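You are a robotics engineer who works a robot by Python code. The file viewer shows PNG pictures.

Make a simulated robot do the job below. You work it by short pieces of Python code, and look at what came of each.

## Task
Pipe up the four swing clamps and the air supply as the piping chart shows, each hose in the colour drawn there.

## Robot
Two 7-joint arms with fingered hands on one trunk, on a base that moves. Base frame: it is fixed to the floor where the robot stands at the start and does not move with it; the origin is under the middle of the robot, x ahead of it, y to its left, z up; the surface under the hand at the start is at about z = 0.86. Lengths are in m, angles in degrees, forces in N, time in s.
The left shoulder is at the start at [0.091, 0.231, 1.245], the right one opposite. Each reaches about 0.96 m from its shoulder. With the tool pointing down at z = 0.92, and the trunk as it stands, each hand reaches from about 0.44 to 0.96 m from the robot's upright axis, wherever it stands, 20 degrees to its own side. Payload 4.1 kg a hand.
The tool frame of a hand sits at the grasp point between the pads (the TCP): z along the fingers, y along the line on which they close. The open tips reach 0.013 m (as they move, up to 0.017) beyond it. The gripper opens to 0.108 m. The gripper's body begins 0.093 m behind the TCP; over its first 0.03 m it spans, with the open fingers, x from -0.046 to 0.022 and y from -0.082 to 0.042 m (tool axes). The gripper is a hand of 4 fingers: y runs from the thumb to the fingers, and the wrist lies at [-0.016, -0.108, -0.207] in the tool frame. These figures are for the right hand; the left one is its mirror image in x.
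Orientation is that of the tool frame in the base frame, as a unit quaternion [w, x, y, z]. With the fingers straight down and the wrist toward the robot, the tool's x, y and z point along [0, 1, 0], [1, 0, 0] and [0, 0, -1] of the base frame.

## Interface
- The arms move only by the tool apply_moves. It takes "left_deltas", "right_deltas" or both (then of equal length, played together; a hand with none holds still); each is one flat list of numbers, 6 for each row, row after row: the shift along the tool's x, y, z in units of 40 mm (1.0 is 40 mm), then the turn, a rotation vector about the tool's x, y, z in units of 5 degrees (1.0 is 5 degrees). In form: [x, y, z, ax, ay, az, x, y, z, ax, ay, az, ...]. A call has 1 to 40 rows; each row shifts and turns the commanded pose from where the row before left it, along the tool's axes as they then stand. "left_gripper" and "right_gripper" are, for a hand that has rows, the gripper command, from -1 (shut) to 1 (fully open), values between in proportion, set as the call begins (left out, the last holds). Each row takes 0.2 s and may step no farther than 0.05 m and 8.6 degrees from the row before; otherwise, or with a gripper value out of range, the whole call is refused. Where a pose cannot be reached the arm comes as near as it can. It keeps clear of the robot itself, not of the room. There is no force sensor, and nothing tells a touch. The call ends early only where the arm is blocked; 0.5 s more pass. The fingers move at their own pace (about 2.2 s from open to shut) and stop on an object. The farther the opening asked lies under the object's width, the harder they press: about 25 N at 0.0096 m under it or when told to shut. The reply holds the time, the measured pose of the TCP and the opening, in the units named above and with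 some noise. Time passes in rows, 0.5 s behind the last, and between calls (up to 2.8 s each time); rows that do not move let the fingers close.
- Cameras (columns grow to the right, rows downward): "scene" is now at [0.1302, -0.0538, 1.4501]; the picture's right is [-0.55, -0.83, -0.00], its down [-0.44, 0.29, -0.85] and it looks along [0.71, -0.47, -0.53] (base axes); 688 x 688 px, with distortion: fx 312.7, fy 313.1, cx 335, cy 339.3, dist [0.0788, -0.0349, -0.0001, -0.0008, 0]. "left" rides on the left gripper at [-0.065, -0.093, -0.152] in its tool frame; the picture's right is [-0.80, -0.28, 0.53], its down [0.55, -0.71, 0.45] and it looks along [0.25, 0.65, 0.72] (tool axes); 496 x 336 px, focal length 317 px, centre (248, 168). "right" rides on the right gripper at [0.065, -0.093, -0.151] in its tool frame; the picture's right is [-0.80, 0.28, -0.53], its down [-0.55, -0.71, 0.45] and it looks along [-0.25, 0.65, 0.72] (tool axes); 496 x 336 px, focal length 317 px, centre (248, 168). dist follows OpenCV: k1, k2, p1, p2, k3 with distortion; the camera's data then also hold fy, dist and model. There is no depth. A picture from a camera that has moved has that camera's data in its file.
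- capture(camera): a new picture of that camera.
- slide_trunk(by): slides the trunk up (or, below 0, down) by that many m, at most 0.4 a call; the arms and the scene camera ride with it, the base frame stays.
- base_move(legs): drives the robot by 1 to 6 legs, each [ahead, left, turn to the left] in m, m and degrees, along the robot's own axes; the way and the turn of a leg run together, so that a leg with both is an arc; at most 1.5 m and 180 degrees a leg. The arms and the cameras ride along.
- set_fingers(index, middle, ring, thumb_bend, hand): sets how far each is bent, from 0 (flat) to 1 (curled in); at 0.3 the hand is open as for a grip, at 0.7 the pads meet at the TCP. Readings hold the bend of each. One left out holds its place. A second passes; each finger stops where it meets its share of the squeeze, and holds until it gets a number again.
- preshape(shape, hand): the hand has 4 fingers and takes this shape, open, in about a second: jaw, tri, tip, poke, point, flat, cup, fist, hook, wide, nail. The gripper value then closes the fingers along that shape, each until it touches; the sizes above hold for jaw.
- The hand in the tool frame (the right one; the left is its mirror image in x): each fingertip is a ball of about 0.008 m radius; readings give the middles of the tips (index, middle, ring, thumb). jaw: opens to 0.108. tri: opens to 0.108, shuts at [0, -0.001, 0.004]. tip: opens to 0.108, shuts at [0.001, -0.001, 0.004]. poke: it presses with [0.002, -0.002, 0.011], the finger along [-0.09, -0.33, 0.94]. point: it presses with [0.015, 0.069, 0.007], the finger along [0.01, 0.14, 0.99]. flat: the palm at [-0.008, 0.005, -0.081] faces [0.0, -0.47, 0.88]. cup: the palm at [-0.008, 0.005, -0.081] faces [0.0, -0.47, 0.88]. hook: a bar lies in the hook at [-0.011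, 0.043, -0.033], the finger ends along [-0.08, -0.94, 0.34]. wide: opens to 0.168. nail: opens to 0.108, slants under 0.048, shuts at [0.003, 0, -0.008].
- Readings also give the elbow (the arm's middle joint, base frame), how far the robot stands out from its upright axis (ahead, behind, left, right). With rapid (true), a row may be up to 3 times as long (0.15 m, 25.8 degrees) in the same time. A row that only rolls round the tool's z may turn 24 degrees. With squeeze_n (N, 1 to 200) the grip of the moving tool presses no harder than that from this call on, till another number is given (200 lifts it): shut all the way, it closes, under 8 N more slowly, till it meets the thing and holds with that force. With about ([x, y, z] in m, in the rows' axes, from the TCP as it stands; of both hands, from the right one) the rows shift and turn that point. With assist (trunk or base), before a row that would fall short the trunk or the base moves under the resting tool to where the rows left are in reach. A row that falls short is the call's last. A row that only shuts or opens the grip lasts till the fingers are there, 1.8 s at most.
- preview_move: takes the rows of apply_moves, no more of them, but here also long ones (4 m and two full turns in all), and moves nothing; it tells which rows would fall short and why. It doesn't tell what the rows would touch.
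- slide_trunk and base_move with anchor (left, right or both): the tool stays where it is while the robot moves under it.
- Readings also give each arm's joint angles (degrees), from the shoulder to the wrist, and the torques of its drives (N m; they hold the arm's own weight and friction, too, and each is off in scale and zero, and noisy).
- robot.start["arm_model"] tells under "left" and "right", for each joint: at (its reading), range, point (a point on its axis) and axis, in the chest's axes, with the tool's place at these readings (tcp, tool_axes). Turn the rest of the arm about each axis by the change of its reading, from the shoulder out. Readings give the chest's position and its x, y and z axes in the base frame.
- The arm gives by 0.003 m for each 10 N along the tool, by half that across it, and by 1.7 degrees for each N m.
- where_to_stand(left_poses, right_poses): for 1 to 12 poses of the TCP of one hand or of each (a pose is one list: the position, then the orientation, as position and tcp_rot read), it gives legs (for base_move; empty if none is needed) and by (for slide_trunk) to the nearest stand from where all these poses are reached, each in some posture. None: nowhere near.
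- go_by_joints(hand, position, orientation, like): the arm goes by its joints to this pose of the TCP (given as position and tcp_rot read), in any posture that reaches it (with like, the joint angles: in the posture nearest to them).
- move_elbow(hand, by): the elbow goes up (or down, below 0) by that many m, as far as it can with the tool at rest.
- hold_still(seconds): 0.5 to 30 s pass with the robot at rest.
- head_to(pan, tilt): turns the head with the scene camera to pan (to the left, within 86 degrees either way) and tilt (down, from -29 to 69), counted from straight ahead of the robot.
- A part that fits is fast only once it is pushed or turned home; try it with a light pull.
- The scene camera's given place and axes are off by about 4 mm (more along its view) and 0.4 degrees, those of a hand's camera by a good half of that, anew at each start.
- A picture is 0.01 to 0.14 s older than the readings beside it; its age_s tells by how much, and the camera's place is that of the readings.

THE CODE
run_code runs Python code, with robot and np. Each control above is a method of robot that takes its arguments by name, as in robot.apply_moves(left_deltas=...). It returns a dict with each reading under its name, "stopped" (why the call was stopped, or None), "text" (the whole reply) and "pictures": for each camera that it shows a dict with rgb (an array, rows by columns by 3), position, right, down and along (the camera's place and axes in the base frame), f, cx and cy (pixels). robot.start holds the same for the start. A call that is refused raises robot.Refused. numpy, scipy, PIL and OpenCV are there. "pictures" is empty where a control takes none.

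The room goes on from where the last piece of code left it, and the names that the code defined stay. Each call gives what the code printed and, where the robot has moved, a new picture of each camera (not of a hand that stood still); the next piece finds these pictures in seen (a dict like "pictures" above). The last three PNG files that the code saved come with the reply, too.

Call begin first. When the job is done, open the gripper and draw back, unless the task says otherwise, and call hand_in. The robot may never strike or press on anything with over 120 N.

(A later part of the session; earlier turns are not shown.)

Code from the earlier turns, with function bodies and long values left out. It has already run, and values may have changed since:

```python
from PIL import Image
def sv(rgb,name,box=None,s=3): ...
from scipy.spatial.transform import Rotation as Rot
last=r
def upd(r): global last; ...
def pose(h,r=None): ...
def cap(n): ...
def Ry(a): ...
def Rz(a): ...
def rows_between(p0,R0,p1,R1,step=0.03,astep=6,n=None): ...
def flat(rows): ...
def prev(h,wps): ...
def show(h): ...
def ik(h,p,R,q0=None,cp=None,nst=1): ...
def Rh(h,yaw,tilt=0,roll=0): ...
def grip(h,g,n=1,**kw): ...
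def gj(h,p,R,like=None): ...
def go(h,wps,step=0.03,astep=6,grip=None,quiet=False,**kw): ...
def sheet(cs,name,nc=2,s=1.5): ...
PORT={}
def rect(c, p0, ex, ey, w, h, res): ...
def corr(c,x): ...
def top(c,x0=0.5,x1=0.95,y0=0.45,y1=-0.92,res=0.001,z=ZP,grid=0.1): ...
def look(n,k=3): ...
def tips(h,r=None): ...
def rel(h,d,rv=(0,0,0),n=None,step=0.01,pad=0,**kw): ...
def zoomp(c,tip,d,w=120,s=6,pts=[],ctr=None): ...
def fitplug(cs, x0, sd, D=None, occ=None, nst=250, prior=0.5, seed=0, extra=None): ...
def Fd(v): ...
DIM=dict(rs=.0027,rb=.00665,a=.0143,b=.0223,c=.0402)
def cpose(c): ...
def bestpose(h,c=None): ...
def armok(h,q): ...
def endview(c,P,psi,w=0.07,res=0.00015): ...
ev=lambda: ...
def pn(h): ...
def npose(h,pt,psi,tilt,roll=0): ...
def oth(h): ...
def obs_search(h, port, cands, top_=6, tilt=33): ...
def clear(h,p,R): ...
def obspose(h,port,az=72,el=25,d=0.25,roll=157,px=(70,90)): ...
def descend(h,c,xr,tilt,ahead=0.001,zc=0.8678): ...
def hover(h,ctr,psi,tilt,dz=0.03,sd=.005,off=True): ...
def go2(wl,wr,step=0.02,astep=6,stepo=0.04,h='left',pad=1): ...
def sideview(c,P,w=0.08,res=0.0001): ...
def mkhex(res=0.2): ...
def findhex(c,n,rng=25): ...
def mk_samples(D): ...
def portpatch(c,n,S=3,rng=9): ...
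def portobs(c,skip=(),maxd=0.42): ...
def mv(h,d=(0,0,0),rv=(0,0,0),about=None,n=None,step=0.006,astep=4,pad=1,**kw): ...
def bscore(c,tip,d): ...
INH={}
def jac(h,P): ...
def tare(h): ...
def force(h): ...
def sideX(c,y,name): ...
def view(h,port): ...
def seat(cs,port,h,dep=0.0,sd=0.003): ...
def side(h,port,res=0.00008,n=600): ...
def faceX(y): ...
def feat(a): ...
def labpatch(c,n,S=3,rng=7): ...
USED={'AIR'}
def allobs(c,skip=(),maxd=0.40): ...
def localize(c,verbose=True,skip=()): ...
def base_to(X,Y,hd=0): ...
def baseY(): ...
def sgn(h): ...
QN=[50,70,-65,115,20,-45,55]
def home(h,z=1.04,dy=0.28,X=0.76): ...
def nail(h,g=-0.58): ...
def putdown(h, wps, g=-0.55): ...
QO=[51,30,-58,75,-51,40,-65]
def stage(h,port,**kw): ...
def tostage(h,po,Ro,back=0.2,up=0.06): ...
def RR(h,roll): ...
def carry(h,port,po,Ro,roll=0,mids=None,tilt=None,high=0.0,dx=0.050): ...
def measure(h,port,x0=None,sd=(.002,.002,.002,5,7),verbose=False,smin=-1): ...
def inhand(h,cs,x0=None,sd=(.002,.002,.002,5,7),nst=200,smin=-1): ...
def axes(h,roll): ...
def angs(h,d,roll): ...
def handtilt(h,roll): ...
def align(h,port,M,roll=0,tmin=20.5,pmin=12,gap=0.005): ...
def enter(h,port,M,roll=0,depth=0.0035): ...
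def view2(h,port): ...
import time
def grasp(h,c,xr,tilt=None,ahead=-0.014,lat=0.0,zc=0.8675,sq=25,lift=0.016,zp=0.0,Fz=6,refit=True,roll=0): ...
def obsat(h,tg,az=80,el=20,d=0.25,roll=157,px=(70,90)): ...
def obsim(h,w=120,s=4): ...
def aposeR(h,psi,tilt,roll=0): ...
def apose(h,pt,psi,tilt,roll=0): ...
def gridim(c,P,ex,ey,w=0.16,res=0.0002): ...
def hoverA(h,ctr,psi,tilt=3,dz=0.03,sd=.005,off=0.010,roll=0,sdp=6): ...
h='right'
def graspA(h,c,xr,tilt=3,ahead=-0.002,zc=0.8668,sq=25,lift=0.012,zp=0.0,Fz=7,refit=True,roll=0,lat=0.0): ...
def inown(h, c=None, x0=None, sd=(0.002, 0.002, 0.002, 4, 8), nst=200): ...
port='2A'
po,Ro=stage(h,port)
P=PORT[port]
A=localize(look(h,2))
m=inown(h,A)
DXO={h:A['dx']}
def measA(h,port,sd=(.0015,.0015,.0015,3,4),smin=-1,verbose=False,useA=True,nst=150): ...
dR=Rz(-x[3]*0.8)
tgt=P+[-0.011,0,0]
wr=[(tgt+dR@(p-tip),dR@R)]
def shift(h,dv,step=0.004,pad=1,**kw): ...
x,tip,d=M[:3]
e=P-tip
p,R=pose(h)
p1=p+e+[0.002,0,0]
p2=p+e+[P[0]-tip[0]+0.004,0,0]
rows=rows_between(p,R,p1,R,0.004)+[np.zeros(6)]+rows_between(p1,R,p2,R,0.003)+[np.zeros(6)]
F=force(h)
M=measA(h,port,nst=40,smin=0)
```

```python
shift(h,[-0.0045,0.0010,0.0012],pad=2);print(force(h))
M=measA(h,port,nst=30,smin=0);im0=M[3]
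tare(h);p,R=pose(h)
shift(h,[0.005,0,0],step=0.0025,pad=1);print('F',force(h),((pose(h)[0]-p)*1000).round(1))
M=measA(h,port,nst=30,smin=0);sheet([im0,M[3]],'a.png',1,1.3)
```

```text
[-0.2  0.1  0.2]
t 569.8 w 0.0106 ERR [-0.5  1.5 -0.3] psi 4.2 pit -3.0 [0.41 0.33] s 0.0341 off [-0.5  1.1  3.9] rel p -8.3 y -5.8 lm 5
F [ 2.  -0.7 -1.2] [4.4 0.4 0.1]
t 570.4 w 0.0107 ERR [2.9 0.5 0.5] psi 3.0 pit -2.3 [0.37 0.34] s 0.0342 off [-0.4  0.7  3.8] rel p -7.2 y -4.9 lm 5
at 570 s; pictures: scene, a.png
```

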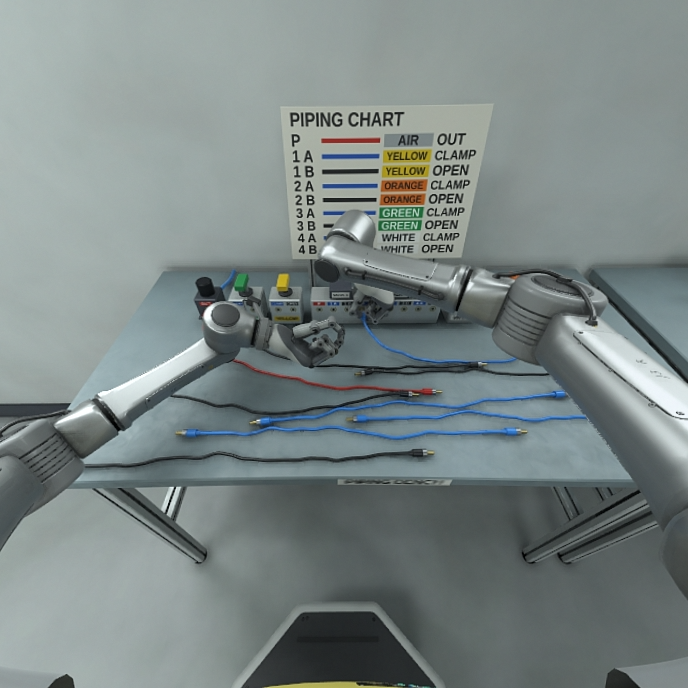

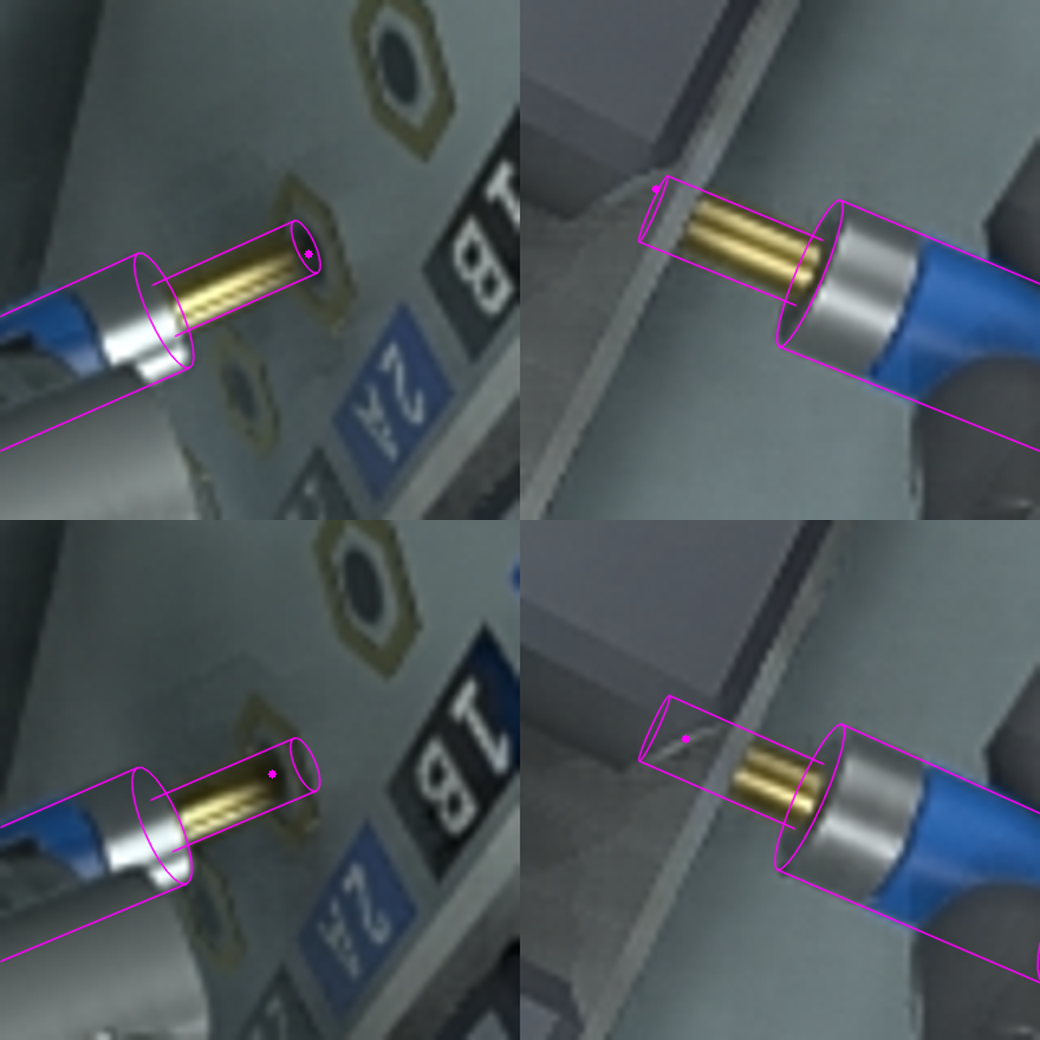

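```python
for i in range(6):
    p,R=pose(h);shift(h,[0.003,0.0001,0],step=0.003,pad=0,squeeze_n=25);F=force(h);print('F',F,((pose(h)[0]-p)*1000).round(1),sum(tips(h))/2-P,last[h+'_grip_width'])
    if F[0]>15 or sum(tips(h))[0]/2>P[0]-0.0185: break
M=measA(h,port,nst=30,smin=0);sv(M[3],'a.png',s=1.5)
```

```text
F [ 3.  -0.9 -2.7] [3.1 0.9 0.5] [-0.0297 -0.0015  0.0037] 0.0081
F [ 5.2 -1.  -2.8] [ 2.7 -0.1  0.4] [-0.0269 -0.0016  0.0041] 0.008
F [ 7.5  0.2 -1.8] [ 1.9 -0.2  0.3] [-0.0255 -0.0017  0.0044] 0.008
F [12.3 -0.9 -2.5] [ 1.5 -0.1 -0.7] [-0.024  -0.0017  0.0037] 0.0078
F [10.8 -0.9 -1.6] [3.7 0.2 0.8] [-0.0203 -0.0015  0.0045] 0.008
F [14.1 -0.6  0.5] [ 1.8  0.3 -1.1] [-0.0185 -0.0012  0.0034] 0.008
t 574.8 w 0.0080 ERR [15.3  1.9  0.3] psi 3.1 pit -4.3 [0.25 0.15] s 0.0327 off [-0.5  1.1  3.9] rel p -9.1 y -4.3 lm 2
at 575 s; pictures: scene, right, a.png
```

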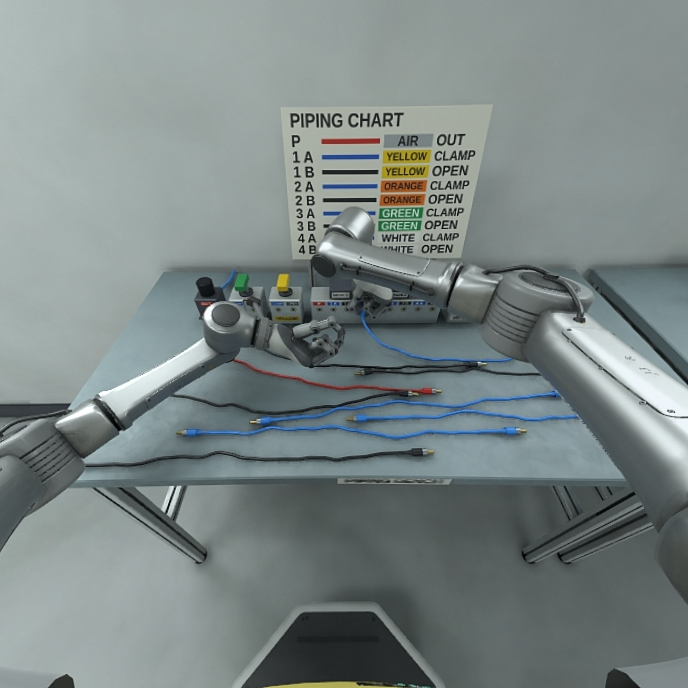

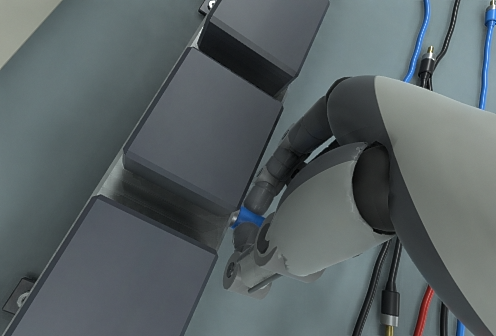

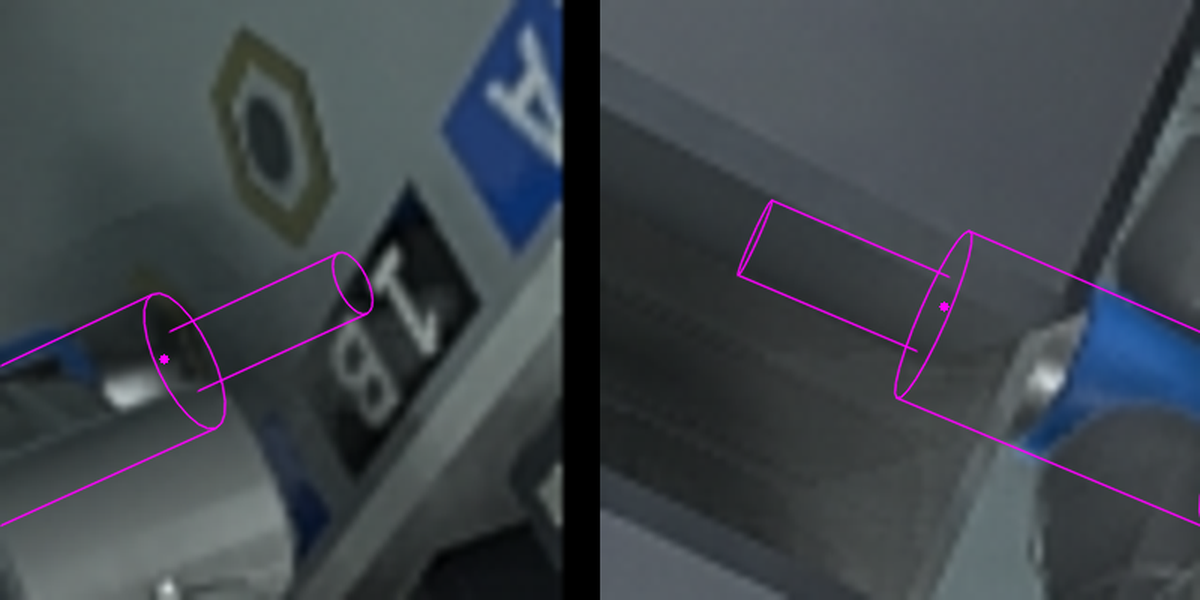

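```python
p,R=pose(h);shift(h,[0.0015,0,0],step=0.003,pad=0);F=force(h);print('F',F,((pose(h)[0]-p)*1000).round(1),sum(tips(h))/2-P,last[h+'_grip_width'])
for i in range(5):
    p,R=pose(h);shift(h,[-0.0025,0,0],step=0.003,pad=0);F=force(h);print('F',F,((pose(h)[0]-p)*1000).round(1),sum(tips(h))/2-P,last[h+'_grip_width'])
    if F[0]<-2.5: break
shift(h,[0.001,0,0],pad=0)
grip(h,-0.63,1,squeeze_n=5)
zt=-pose(h)[1][:,2]
rel(h,zt*0.022+[-0.008,0,0],step=0.01);rel(h,[-0.03,0,0.02],step=0.02)
USED.add(port)
B=localize(look(oth(h),3));A=look(h,2)
x,tip,d=seat([B],port,h)
sheet([rect(B,P+[-.012,0,.0],[1,0,0],[0,0,-1],600,400,0.0001)],'a.png',1,1.3)
```

```text
F [17.2 -0.1  0. ] [2.1 0.3 1.5] [-0.0163 -0.001   0.0049] 0.0079
F [12.2 -1.3 -1.4] [0. 0. 0.] [-0.0163 -0.0009  0.0049] 0.0077
F [ 3.7 -1.7 -0.4] [-0.2 -0.2  0. ] [-0.0165 -0.0011  0.0049] 0.0077
F [-4.6 -0.8 -0.3] [-2.6 -0.2 -1.4] [-0.0188 -0.0019  0.0037] 0.0076
right w 0.0215 [0.0022, 0.0181, -0.0075] [-0.0001, -0.0186, -0.0091] [0.71, 0.94, 0.96, 0.3]
left [('1A', 0.78, 0.1), ('1B', 0.95, 0.2), ('3A', 0.84, 0.2), ('3B', 0.78, 0.1), ('4A', 0.76, 0.0), ('L1B', 0.93, 0.2), ('L2A', 0.91, 0.2), ('L2B', 0.95, 0.1), ('L3A', 0.88, 0.0), ('L3B', 0.89, 0.1), ('L4A', 0.82, 0.2)] [ 1.5 -1.1 -0.  -2.8 -1.1 -4.5]
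gap 0.2 mm psi -0.6 pit -0.7 [0.43] [-17.4  -0.   -0. ]
at 581 s; pictures: scene, right, a.png
```

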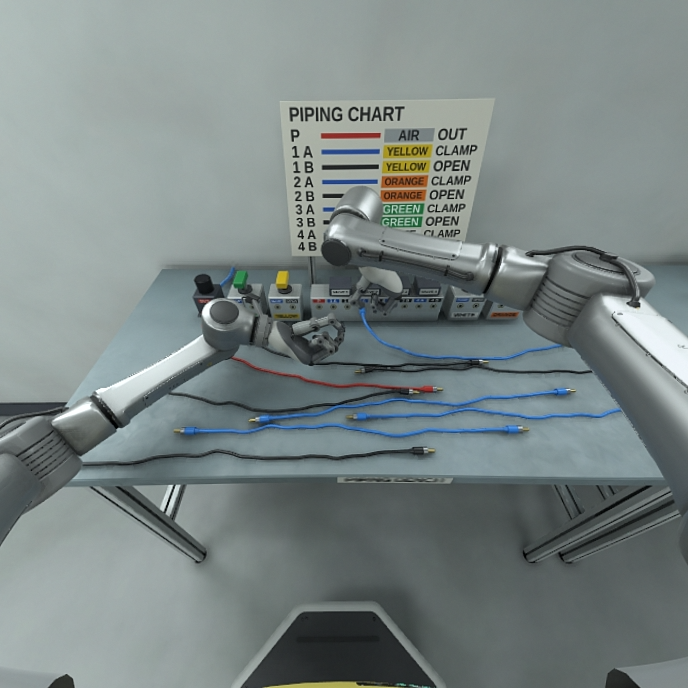

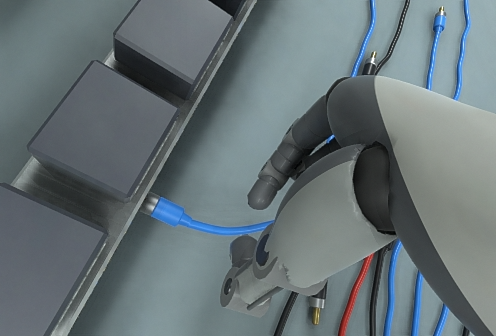

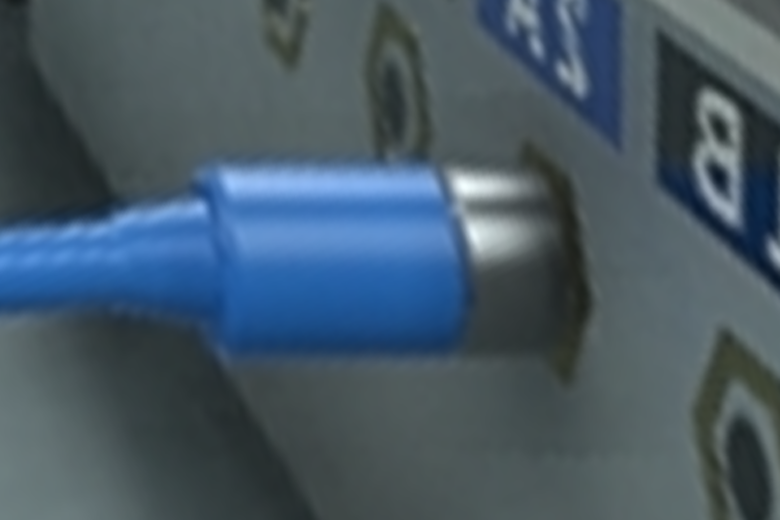

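```python
t0=time.time()
L=[cap('right') for i in range(6)];print(time.time()-t0)
print(np.array([c['position'] for c in L])*1000)
A=corr(look(h,3),DXO[h])
im=top(A,x0=0.88,x1=1.02,y0=-0.10,y1=-0.31,res=0.0002,z=0.965,grid=0.01);Image.fromarray(im).save('a.png')
im=top(A,x0=0.86,x1=0.94,y0=-0.14,y1=-0.24,res=0.0002,z=0.911,grid=0.01);Image.fromarray(im).save('b.png');print(PORT['2A'],PORT['2B'],PORT['1B'])
```

```text
2.0837533473968506
[[ 915.1736 -165.8339 1126.1   ]
 [ 915.1736 -165.8339 1126.1   ]
 [ 915.1736 -165.8339 1126.1   ]
 [ 915.1736 -165.8339 1126.1   ]
 [ 915.1736 -165.8339 1126.1   ]
 [ 915.1736 -165.8339 1126.1   ]]
[ 0.9182 -0.1916  0.9108] [ 0.9181 -0.2277  0.9108] [ 0.9183 -0.1556  0.9108]
at 581 s; pictures: a.png, b.png
```

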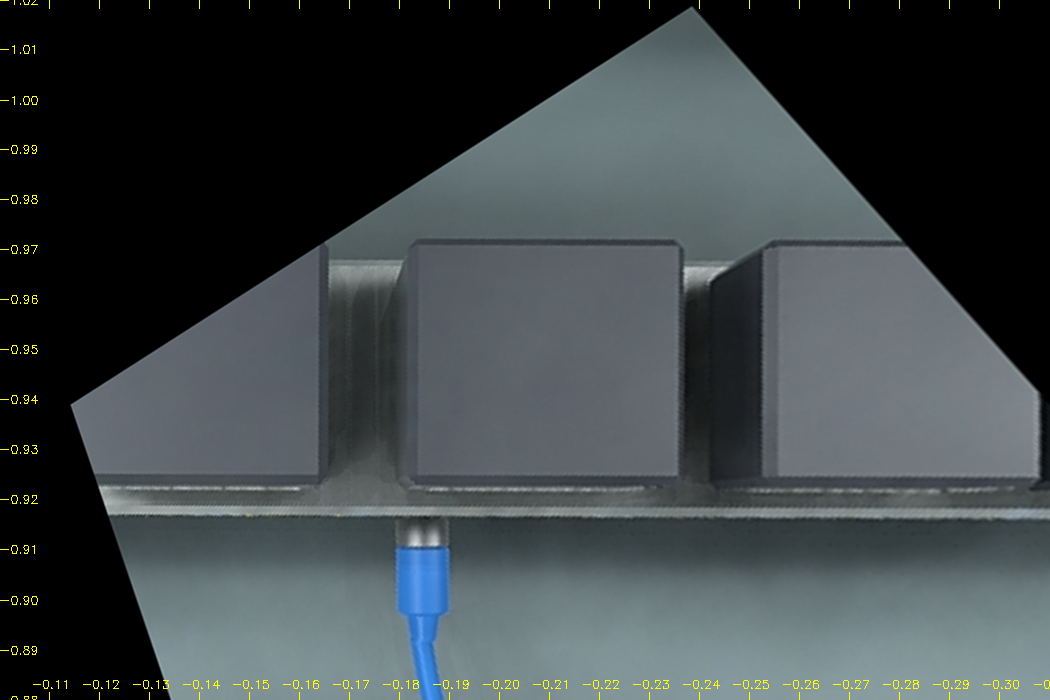

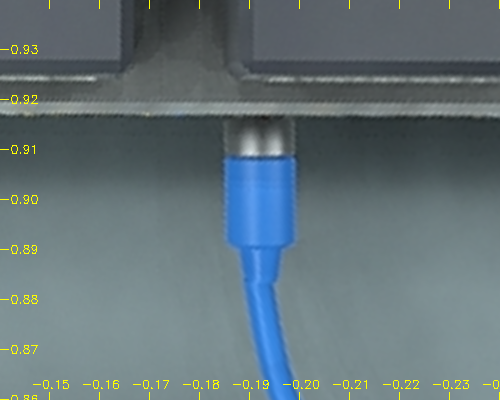

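```python
print('iii: right hand, plug pointing right')
for cz in (1.224,1.35):
  for X in (0.6,0.7,0.8):
    out=[]
    for dy in (0.0,-0.1,-0.2,-0.3,-0.4):
        p,R=apose('right',[X,dy,0.868],-85,3,0)
        k=ik('right',p,R,q0=QO,cp=[0.15,0,cz],nst=4);out.append('%3.0f/%3.0f'%(k[0],k[2]))
    print(cz,X,out,k[1],k[3])
print('iv: negative roll')
for cz in (1.224,1.32):
  for roll in (-12,-18):
    out=[]
    for dy in (-0.1,-0.2,-0.3,-0.4):
      for X in (0.83,0.9):
        p,R=apose('right',[X,dy,0.911],0,3,roll)
        k=ik('right',p,R,q0=QO,cp=[0.15,0,cz],nst=3);out.append('%3.0f/%3.0f'%(k[0],k[2]))
    print(cz,roll,out,k[1],k[3])
```

```text
iii: right hand, plug pointing right
1.224 0.6 ['  0/ 33', '  0/ 33', '  0/ 31', '  0/ 29', '  0/ 26'] [  73.   70. -103.   88.  -71.   89.   22.] [ 0.48 -0.53  1.25]
1.224 0.7 ['  0/ 22', '  0/ 24', '  0/ 24', '  0/ 23', '  0/ 20'] [  76.   58. -105.   64.  -67.   95.   10.] [ 0.54 -0.47  1.23]
1.224 0.8 ['  8/  3', '  0/  8', '  0/ 11', '  0/ 12', '  0/ 12'] [ 80.   6. 107.  50.  69. 103. -48.] [ 0.61 -0.21  1.16]
1.35 0.6 ['  0/ 33', '  0/ 34', '  0/ 34', '  0/ 33', '  0/ 32'] [ 59.  59. -98.  74. -77.  83.  18.] [ 0.49 -0.5   1.28]
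1.35 0.7 ['  0/ 21', '  0/ 25', '  0/ 26', '  0/ 26', '  0/ 25'] [  63.   47. -101.   47.  -72.   90.    4.] [ 0.54 -0.44  1.26]
1.35 0.8 [' 34/  9', ' 16/ 14', '  5/ 12', '  3/ 13', ' 10/ 15'] [ 65.  15.  95.  21.  90. 100. -30.] [ 0.58 -0.3   1.21]
iv: negative roll
1.224 -12 ['  0/ 13', '  0/ 12', '  0/ 20', '  0/ 19', '  0/ 22', '  0/ 23', '  0/ 26', '  0/ 29'] [  85.   40. -106.   48. -111.   86.  -59.] [ 0.6  -0.36  1.24]
1.224 -18 ['  0/ 11', '  0/ 10', '  0/ 18', '  0/ 16', '  0/ 17', '  0/ 22', '  0/ 18', '  0/ 21'] [ 51.   4.  10.  47. -54. -94.  89.] [ 0.54 -0.22  1.01]
1.32 -12 ['  0/ 18', '  6/ 17', '  0/ 23', '  0/ 17', '  0/ 27', '  0/ 30', '  0/ 32', '  0/ 27'] [ 49.   6.   4.  37. -42. -88.  99.] [ 0.54 -0.23  1.1 ]
1.32 -18 ['  0/ 16', ' 14/ 15', '  0/ 18', '  0/ 14', '  0/ 24', '  0/ 25', '  0/ 23', '  0/ 27'] [ 50.   4.   9.  32. -53. -85. 102.] [ 0.54 -0.22  1.1 ]
at 581 s; pictures: none, as the robot has not moved
```

```python
go('left',[(pose('left')[0]+[-0.01,0.2,0.08],None)],step=0.04,quiet=True)
go('right',[(pose('right')[0]+[-0.02,-0.03,0.09],None)],step=0.04,quiet=True)
def park(h,z=1.10,dy=0.42,X=0.62):
    p=np.array([X,baseY()+sgn(h)*dy,z]);R=Rh(h,0,0);R=Ry(-25)@R
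    k=ik(h,p,R,q0=QN);return gj(h,p,R,like=k[1])
print(ik('right',np.array([0.62,-0.126-0.42,1.10]),Ry(-25)@Rh('right',0,0),q0=QN), ik('right',np.array([0.7,-0.126-0.45,1.10]),Ry(-25)@Rh('right',0,0),q0=QN))
home('right',z=1.06,dy=0.3,X=0.76)
c=look('scene');Image.fromarray(top(c)).save('b.png')
```

```text
(np.float64(0.0), array([ 39., 128., -74., 141., -24., -26., 131.]), np.float64(3.0), array([ 0.18, -0.68,  1.42])) (np.float64(0.0), array([-24.,  93.,  13., 133.,  29., -40.,  70.]), np.float64(11.0), array([ 0.21, -0.74,  1.25]))
right p [ 0.7601 -0.4274  1.0595] x [-0.406  0.908 -0.108] y [0.877 0.42  0.233] z [ 0.257  0.    -0.966] w 0.0212 q [46.0, 85.9, -50.2, 132.4, 45.8, -47.7, 49.0] elb [ 0.368 -0.725  1.235]
at 586 s; pictures: scene, right, left, b.png
```

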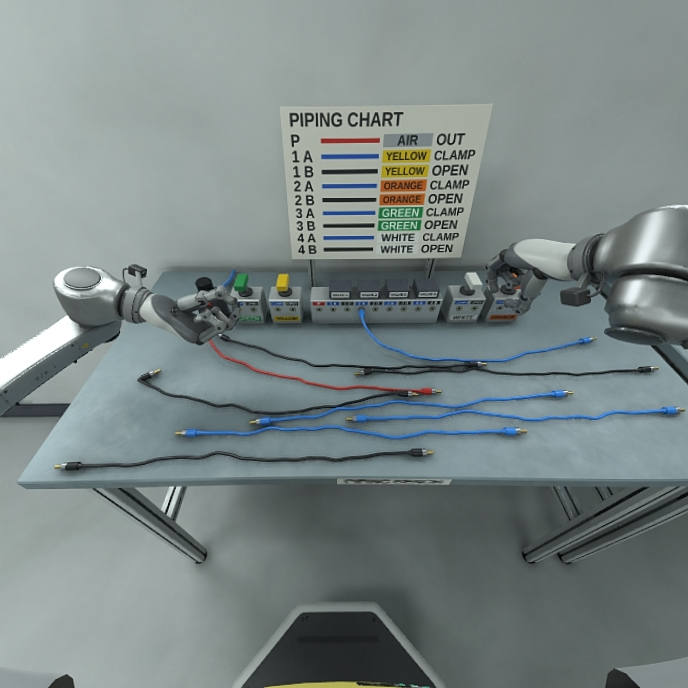

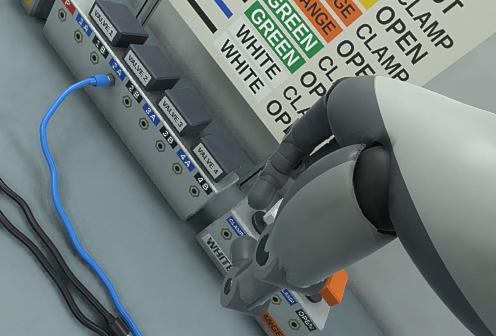

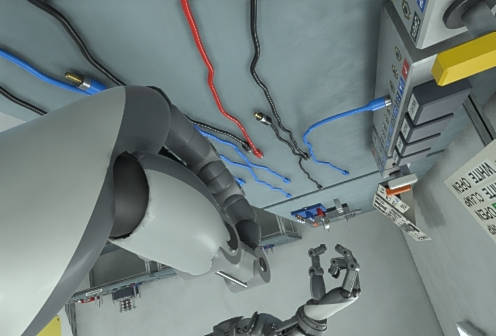

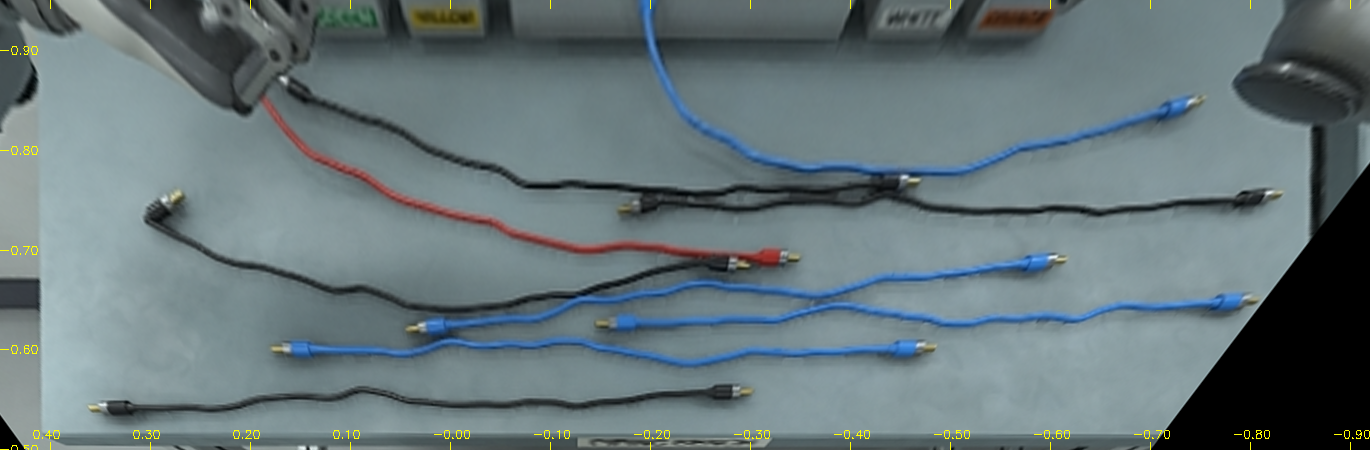

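```python
home('left',z=1.06,dy=0.25,X=0.74)
upd(robot.head_to(pan=-55,tilt=40));c=look('scene');sv(c['rgb'],'a.png',s=1.4)
Image.fromarray(top(c,x0=-0.3,x1=1.3,y0=-0.3,y1=-2.0,res=0.002,z=0.8613)).save('b.png')
upd(robot.head_to(pan=0,tilt=45))
```

```text
left p [0.7414 0.1238 1.0597] x [0.413 0.904 0.108] y [ 0.872 -0.427  0.24 ] z [ 0.263 -0.004 -0.965] w 0.0 q [52.6, 82.9, -58.4, 137.6, 38.4, -52.8, 58.3] elb [0.392 0.46  1.239]
at 593 s; pictures: scene, left, a.png, b.png
```

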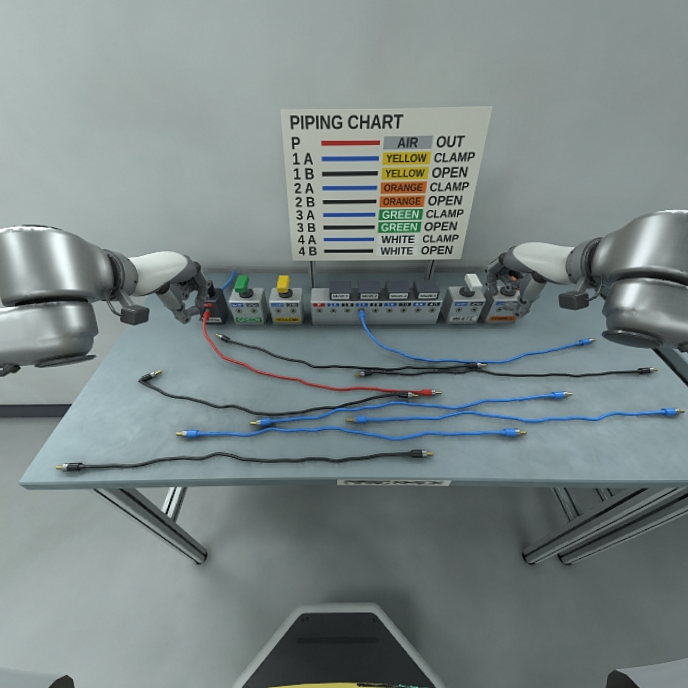

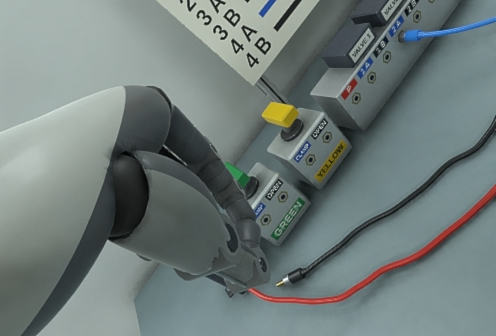

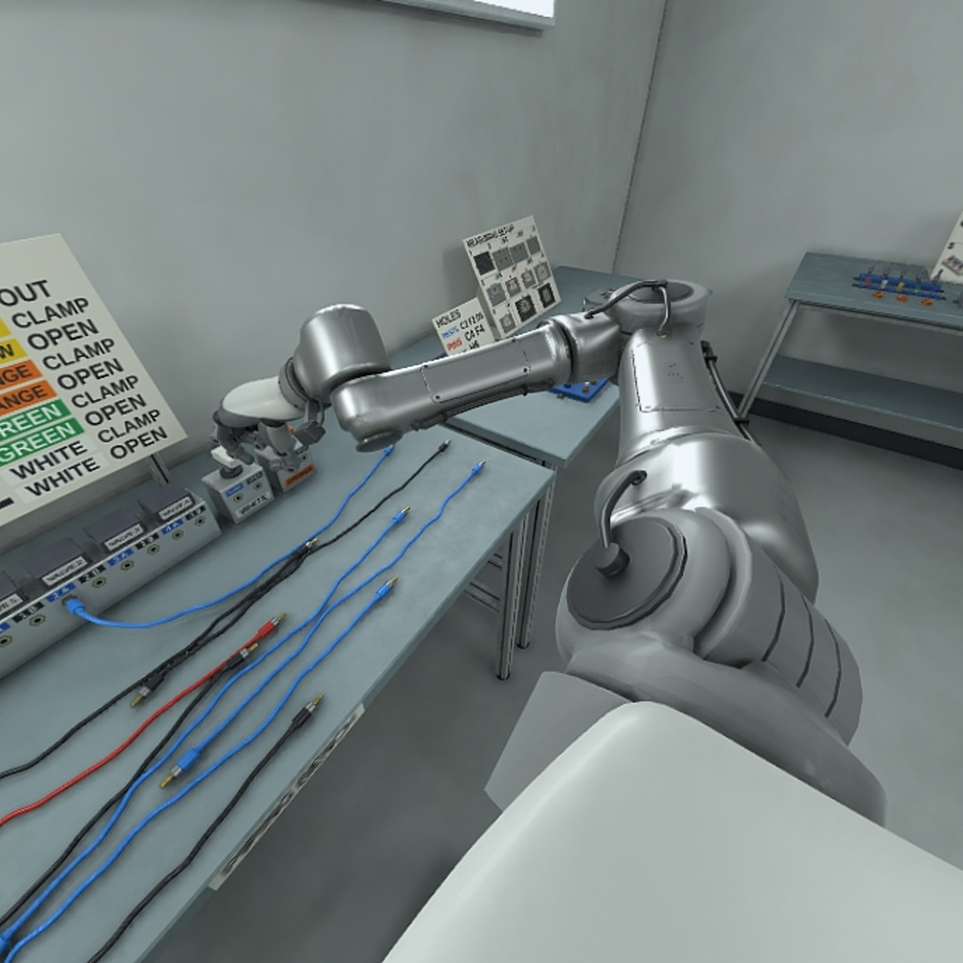

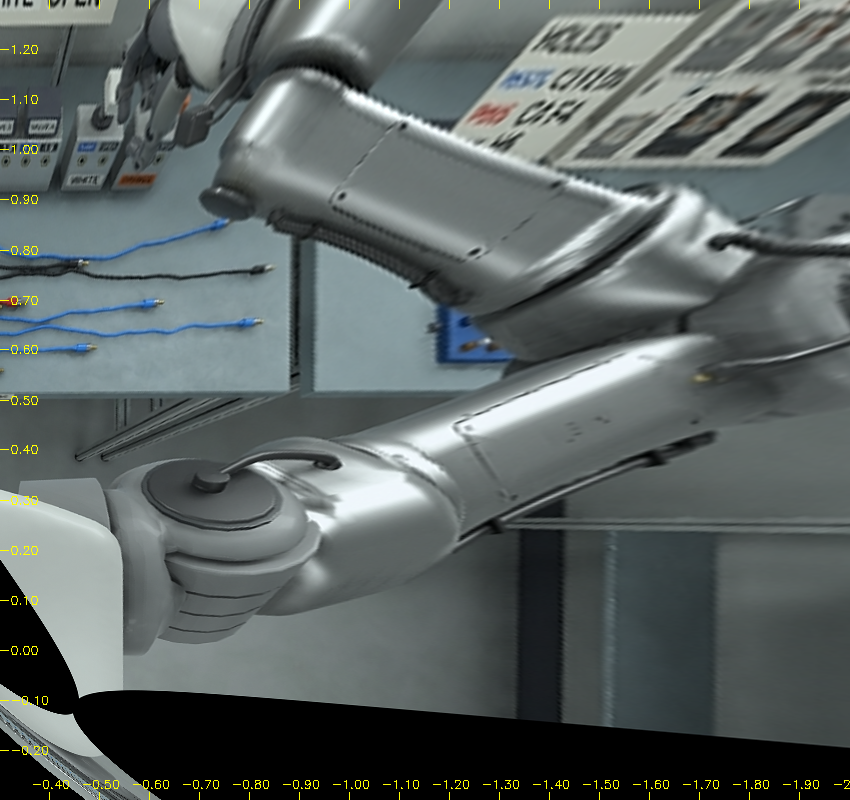

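```python
base_to(0.15,-0.70)
h='left';port='OO';nail(h)
for pt in ([0.752,-0.80,0.868],[0.843,-0.725,0.868]):
    p,R=apose(h,pt,-85,3);print(ik(h,p,R,q0=QN))
po,Ro=stage(h,port)
c=look('scene');Image.fromarray(top(c)).save('b.png')
c,xr=hoverA(h,[0.752,-0.80],-85,sd=0.007)
```

```text
base [ 0.1409 -0.7051] 0.2
left w 0.0225 [-0.0025, 0.019, -0.0086] [0.0007, -0.0196, -0.0088] [0.7, 0.93, 0.95, 0.29]
(np.float64(0.0), array([ 72.,  20., -90., 100.,  33., -83., 110.]), np.float64(32.0), array([ 0.6 , -0.45,  1.12]))
(np.float64(0.0), array([ 67.,  26., -81.,  91.,  32., -75.,  94.]), np.float64(40.0), array([ 0.59, -0.4 ,  1.1 ]))
obs [ 0.7733 -0.6317  0.9737] [0.023 0.108 0.276] (np.float64(0.0), array([ 45.,  33., -56.,  78., -51.,  43., -69.]), np.float64(56.0)) 0.081
left p [ 0.7438 -0.8008  0.8886] x [-0.089  0.995 -0.048] y [0.996 0.089 0.001] z [ 0.005 -0.048 -0.999] w 0.0228 q [64.3, 18.1, -77.2, 103.5, 27.9, -94.2, 100.7] elb [ 0.584 -0.447  1.073]
[  0.7518  -0.8045   0.868  -83.4225   0.    ] [np.float64(0.39)]
at 602 s; pictures: scene, right, left, b.png, a.png
```

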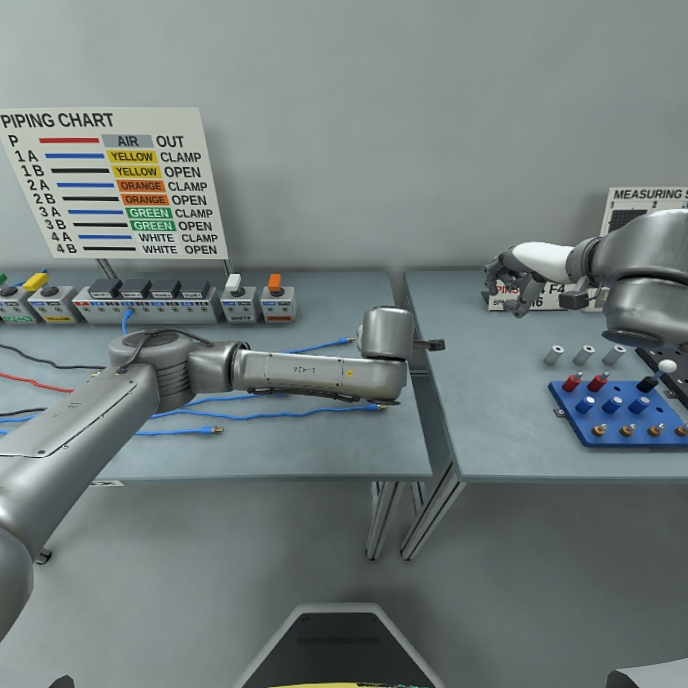

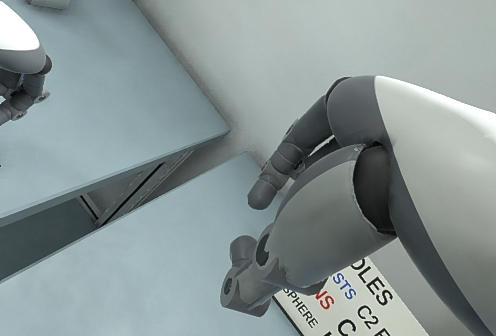

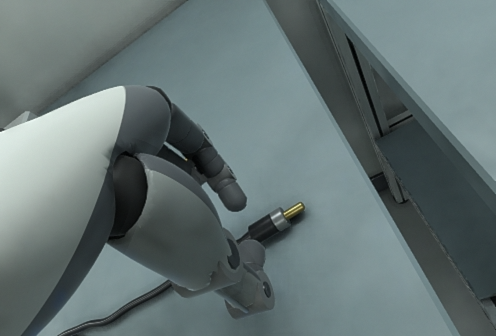

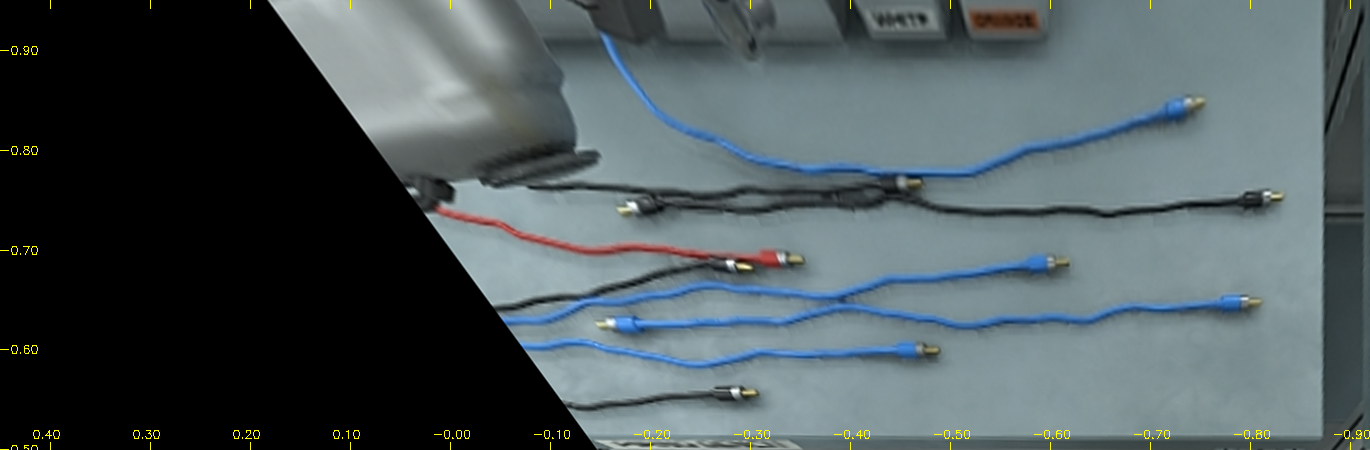

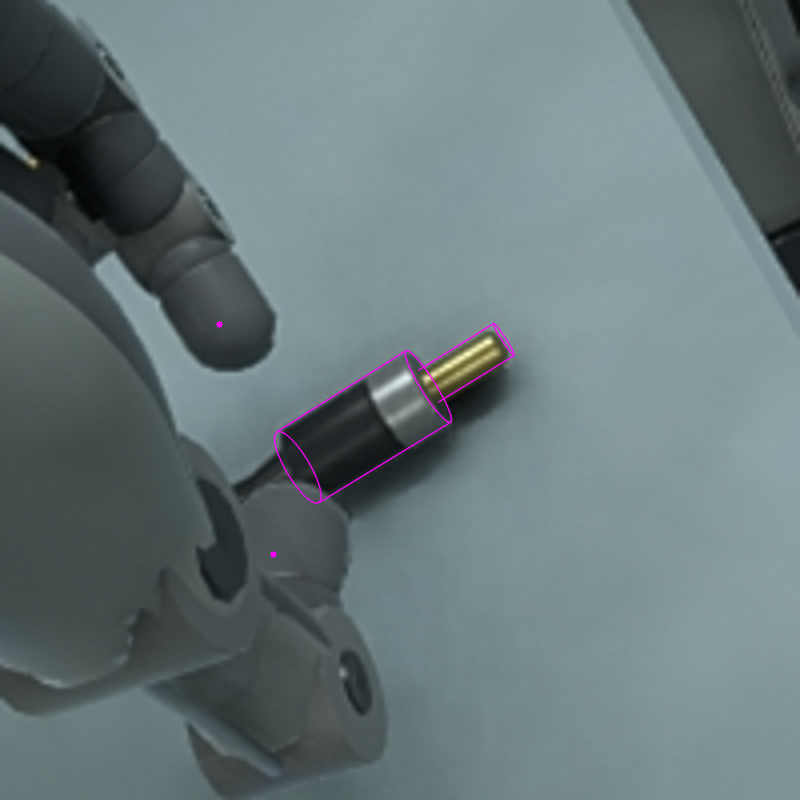

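```python
B=M[5];P2=PORT['2A'];print(B['position'],sum(tips('right',B['r']))/2)
p,R=pose('right',B['r']);m=sum(tips('right',B['r']))/2
im=gridim(B,m+[0,0.011,0.06],[1,0,0],[0,0,-1],w=0.16,res=0.0002)
Image.fromarray(im).save('a.png')
print(prev(h,[apose(h,[0.752,-0.80,0.87],-83,3),apose(h,[0.79,-0.69,0.895],-45,5,8),apose(h,[0.815,-0.577,0.911],0,8,20),apose(h,[0.90,-0.577,0.911],0,8,20)])['text'])
```

```text
[0.8316 0.04   1.0014] [ 0.8997 -0.1928  0.9142]
every row is in reach
left fingertips at the last pose, as now bent (base frame): [[0.64, -0.842, 0.903], [0.62, -0.843, 0.951], [0.603, -0.837, 0.957], [0.625, -0.875, 0.917]]
at 602 s; pictures: scene, a.png
```

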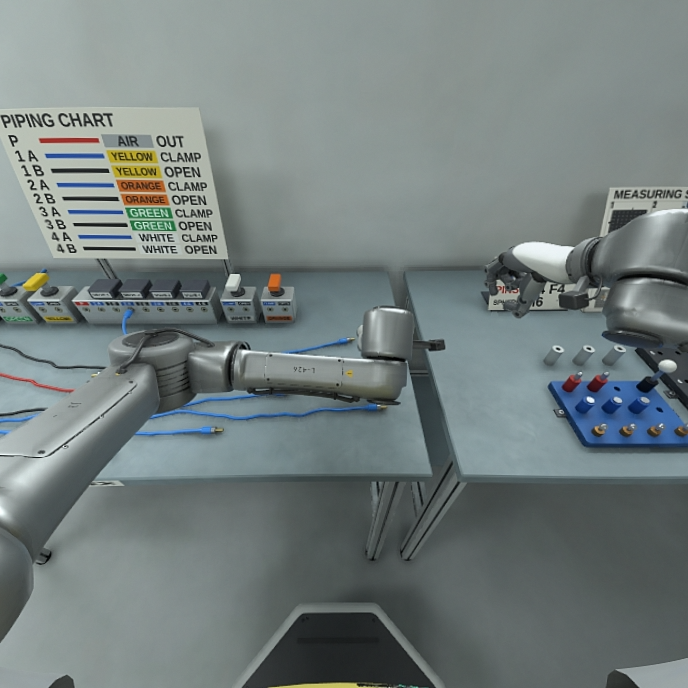

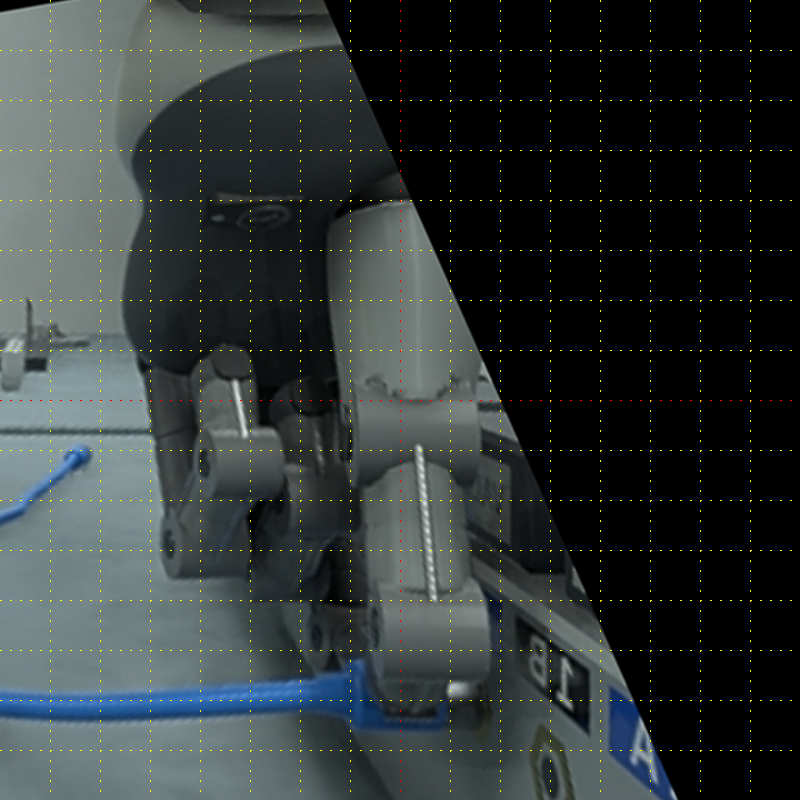

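```python
def toport(h,port,tilt,roll,mids=None,X=0.815,zmid=0.90,quiet=False):
    P=PORT[port];a=sum(tips(h))/2;R=pose(h)[1];d=-R[:,0]*sgn(h);psi=np.degrees(np.arctan2(d[1],d[0]))
    if mids is None: mids=[(min(a[0],X)*0.6+X*0.4,(a[1]+P[1])/2,zmid,psi*0.55)]
    w=[apose(h,m_[:3],m_[3],tilt*0.7,roll*0.4) for m_ in mids]+[apose(h,[X,P[1],P[2]+0.002],0,tilt,roll)]
    r=go(h,w,step=0.025,astep=7)
    if r.get('off'): return None
    A=localize(look(h,2));DXO[h]=A.get('dx',np.zeros(6));m=inown(h,A);sv(m[3],'b.png',s=1.2)
    return m
def obs_stage(h,po,Ro,back=0.12,up=0.04):
    o=oth(h);ps=po+[-0.01,sgn(o)*back,up];p0,R0=pose(o)
    if Rot.from_matrix(R0.T@Ro).magnitude()<0.5: go(o,[(ps,Ro)],step=0.04,quiet=True)
    else: gj(o,ps,Ro,like=ik(o,ps,Ro,q0=QO)[1])
    if last[o+'_grip_width']>0.004: grip(o,-1,1,squeeze_n=5)
def approach(h,port,m,po,Ro,gap=0.011):
    x,tip,d=m[:3];P=PORT[port];p,R=pose(h);dR=Rz(-np.clip(x[3],-8,8)*0.8);tgt=P+[-gap,0,0.001]
    wr=[(tgt+dR@(p-tip),dR@R)];wo=[(po+[0,sgn(oth(h))*0.04,0.01],Ro),(po,Ro)]
    r=go2(wo,wr,h='right',step=0.015,pad=1) if h=='right' else go2(wr,wo,h='left',step=0.015,pad=1)
    if 'short' in r['text']: print(r['text'])
    M=measA(h,port,sd=(.0015,.0015,.002,3,4));return M
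def alignA(h,port,M,gap=0.003,tol=0.00065,n=4):
    P=PORT[port]
    for i in range(n):
        x,tip,d=M[:3];e=P+[-gap,0,0]-tip
        if i and np.abs(e[1:]).max()<tol and abs(e[0])<0.002: break
        if i: e=e*[0.7,0.85,0.85]
        if not i and np.abs(e[1:]).max()>0.003: e[0]-=0.003
        shift(h,e,pad=1);M=measA(h,port,nst=30,sd=(.001,.001,.001,2,3))
    return M
def enterA(h,port,M,dep=0.0035):
    x,tip,d=M[:3];P=PORT[port];tare(h);p,R=pose(h);e=(P-tip)*[1,.6,.6]+[dep,0,0]
    shift(h,e,step=0.0025,pad=1);F=force(h);print('enter F',F,((pose(h)[0]-p)*1000).round(1))
    M=measA(h,port,nst=30,smin=0,sd=(.0015,.001,.001,2,3));return M,F
ims=graspA(h,c,xr,tilt=6,sq=16,lift=0.015,ahead=-0.0025)
sheet(ims,'a.png',4,1)
m=inown(h)
if last[h+'_grip_width']>0.008: m=toport(h,port,13,20)
```

```text
refit [0.8 1.8 0. ] [np.float64(0.41)]
F [-0.3 -0.5 -4.9] [ 0.7513 -0.7974  0.8686]
F [ 0.1 -1.6 -8.4] [ 0.7517 -0.798   0.8694]
left w 0.0121 [-0.0019, 0.013, -0.0082] [-0.0019, -0.0134, -0.0086] [0.72, 0.96, 0.98, 0.3]
[ 0.7521 -0.7977  0.8593] idx [ 0.7647 -0.7983  0.8683] th [ 0.7408 -0.7996  0.8691] w 0.0107 [-0.003, 0.0125, -0.0086] [-0.0017, -0.0114, -0.0097] [16.5  1.   6.4  3.3 -0.9  0.4  0.1]
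[ 0.7514 -0.7974  0.8717] idx [ 0.7636 -0.7984  0.8804] th [ 0.7401 -0.7993  0.8815] w 0.0095 [-0.0032, 0.012, -0.0084] [-0.0017, -0.0114, -0.0097] [20.3  0.5  8.3  3.4 -1.8  0.4  0.1]
t 607.9 w 0.0095 psi -85.0 pit -3.5 [0.43] s 0.0344 axis off(tool) [-0.1  0.4 -0.4] rel pitch -9.6 yaw -1.5
left p [ 0.8146 -0.5785  0.9043] x [-0.974 -0.081 -0.21 ] y [-0.004  0.939 -0.345] z [ 0.225 -0.335 -0.915] w 0.0096 q [52.6, 29.7, -50.8, 100.7, 43.2, -115.9, 158.1] elb [ 0.545 -0.35   1.042]
left [('WO', 0.93, 0.1), ('OC', 0.95, 0.4), ('OO', 0.95, 0.3), ('LOC', 0.93, 0.1), ('LOO', 0.97, 0.3), ('NWr', 0.9, 0.4), ('NOl', 0.97, 0.1), ('NOr', 0.96, 0.1)] [ 0.7 -0.2 -0.9  0.5  0.4 -3.5]
t 611.8 w 0.0096 psi 1.6 pit 4.6 [0.45] s 0.0345 axis off(tool) [-0.1  0.1 -0.4] rel pitch -8.3 yaw -0.3
at 612 s; pictures: scene, left, a.png, b.png
```

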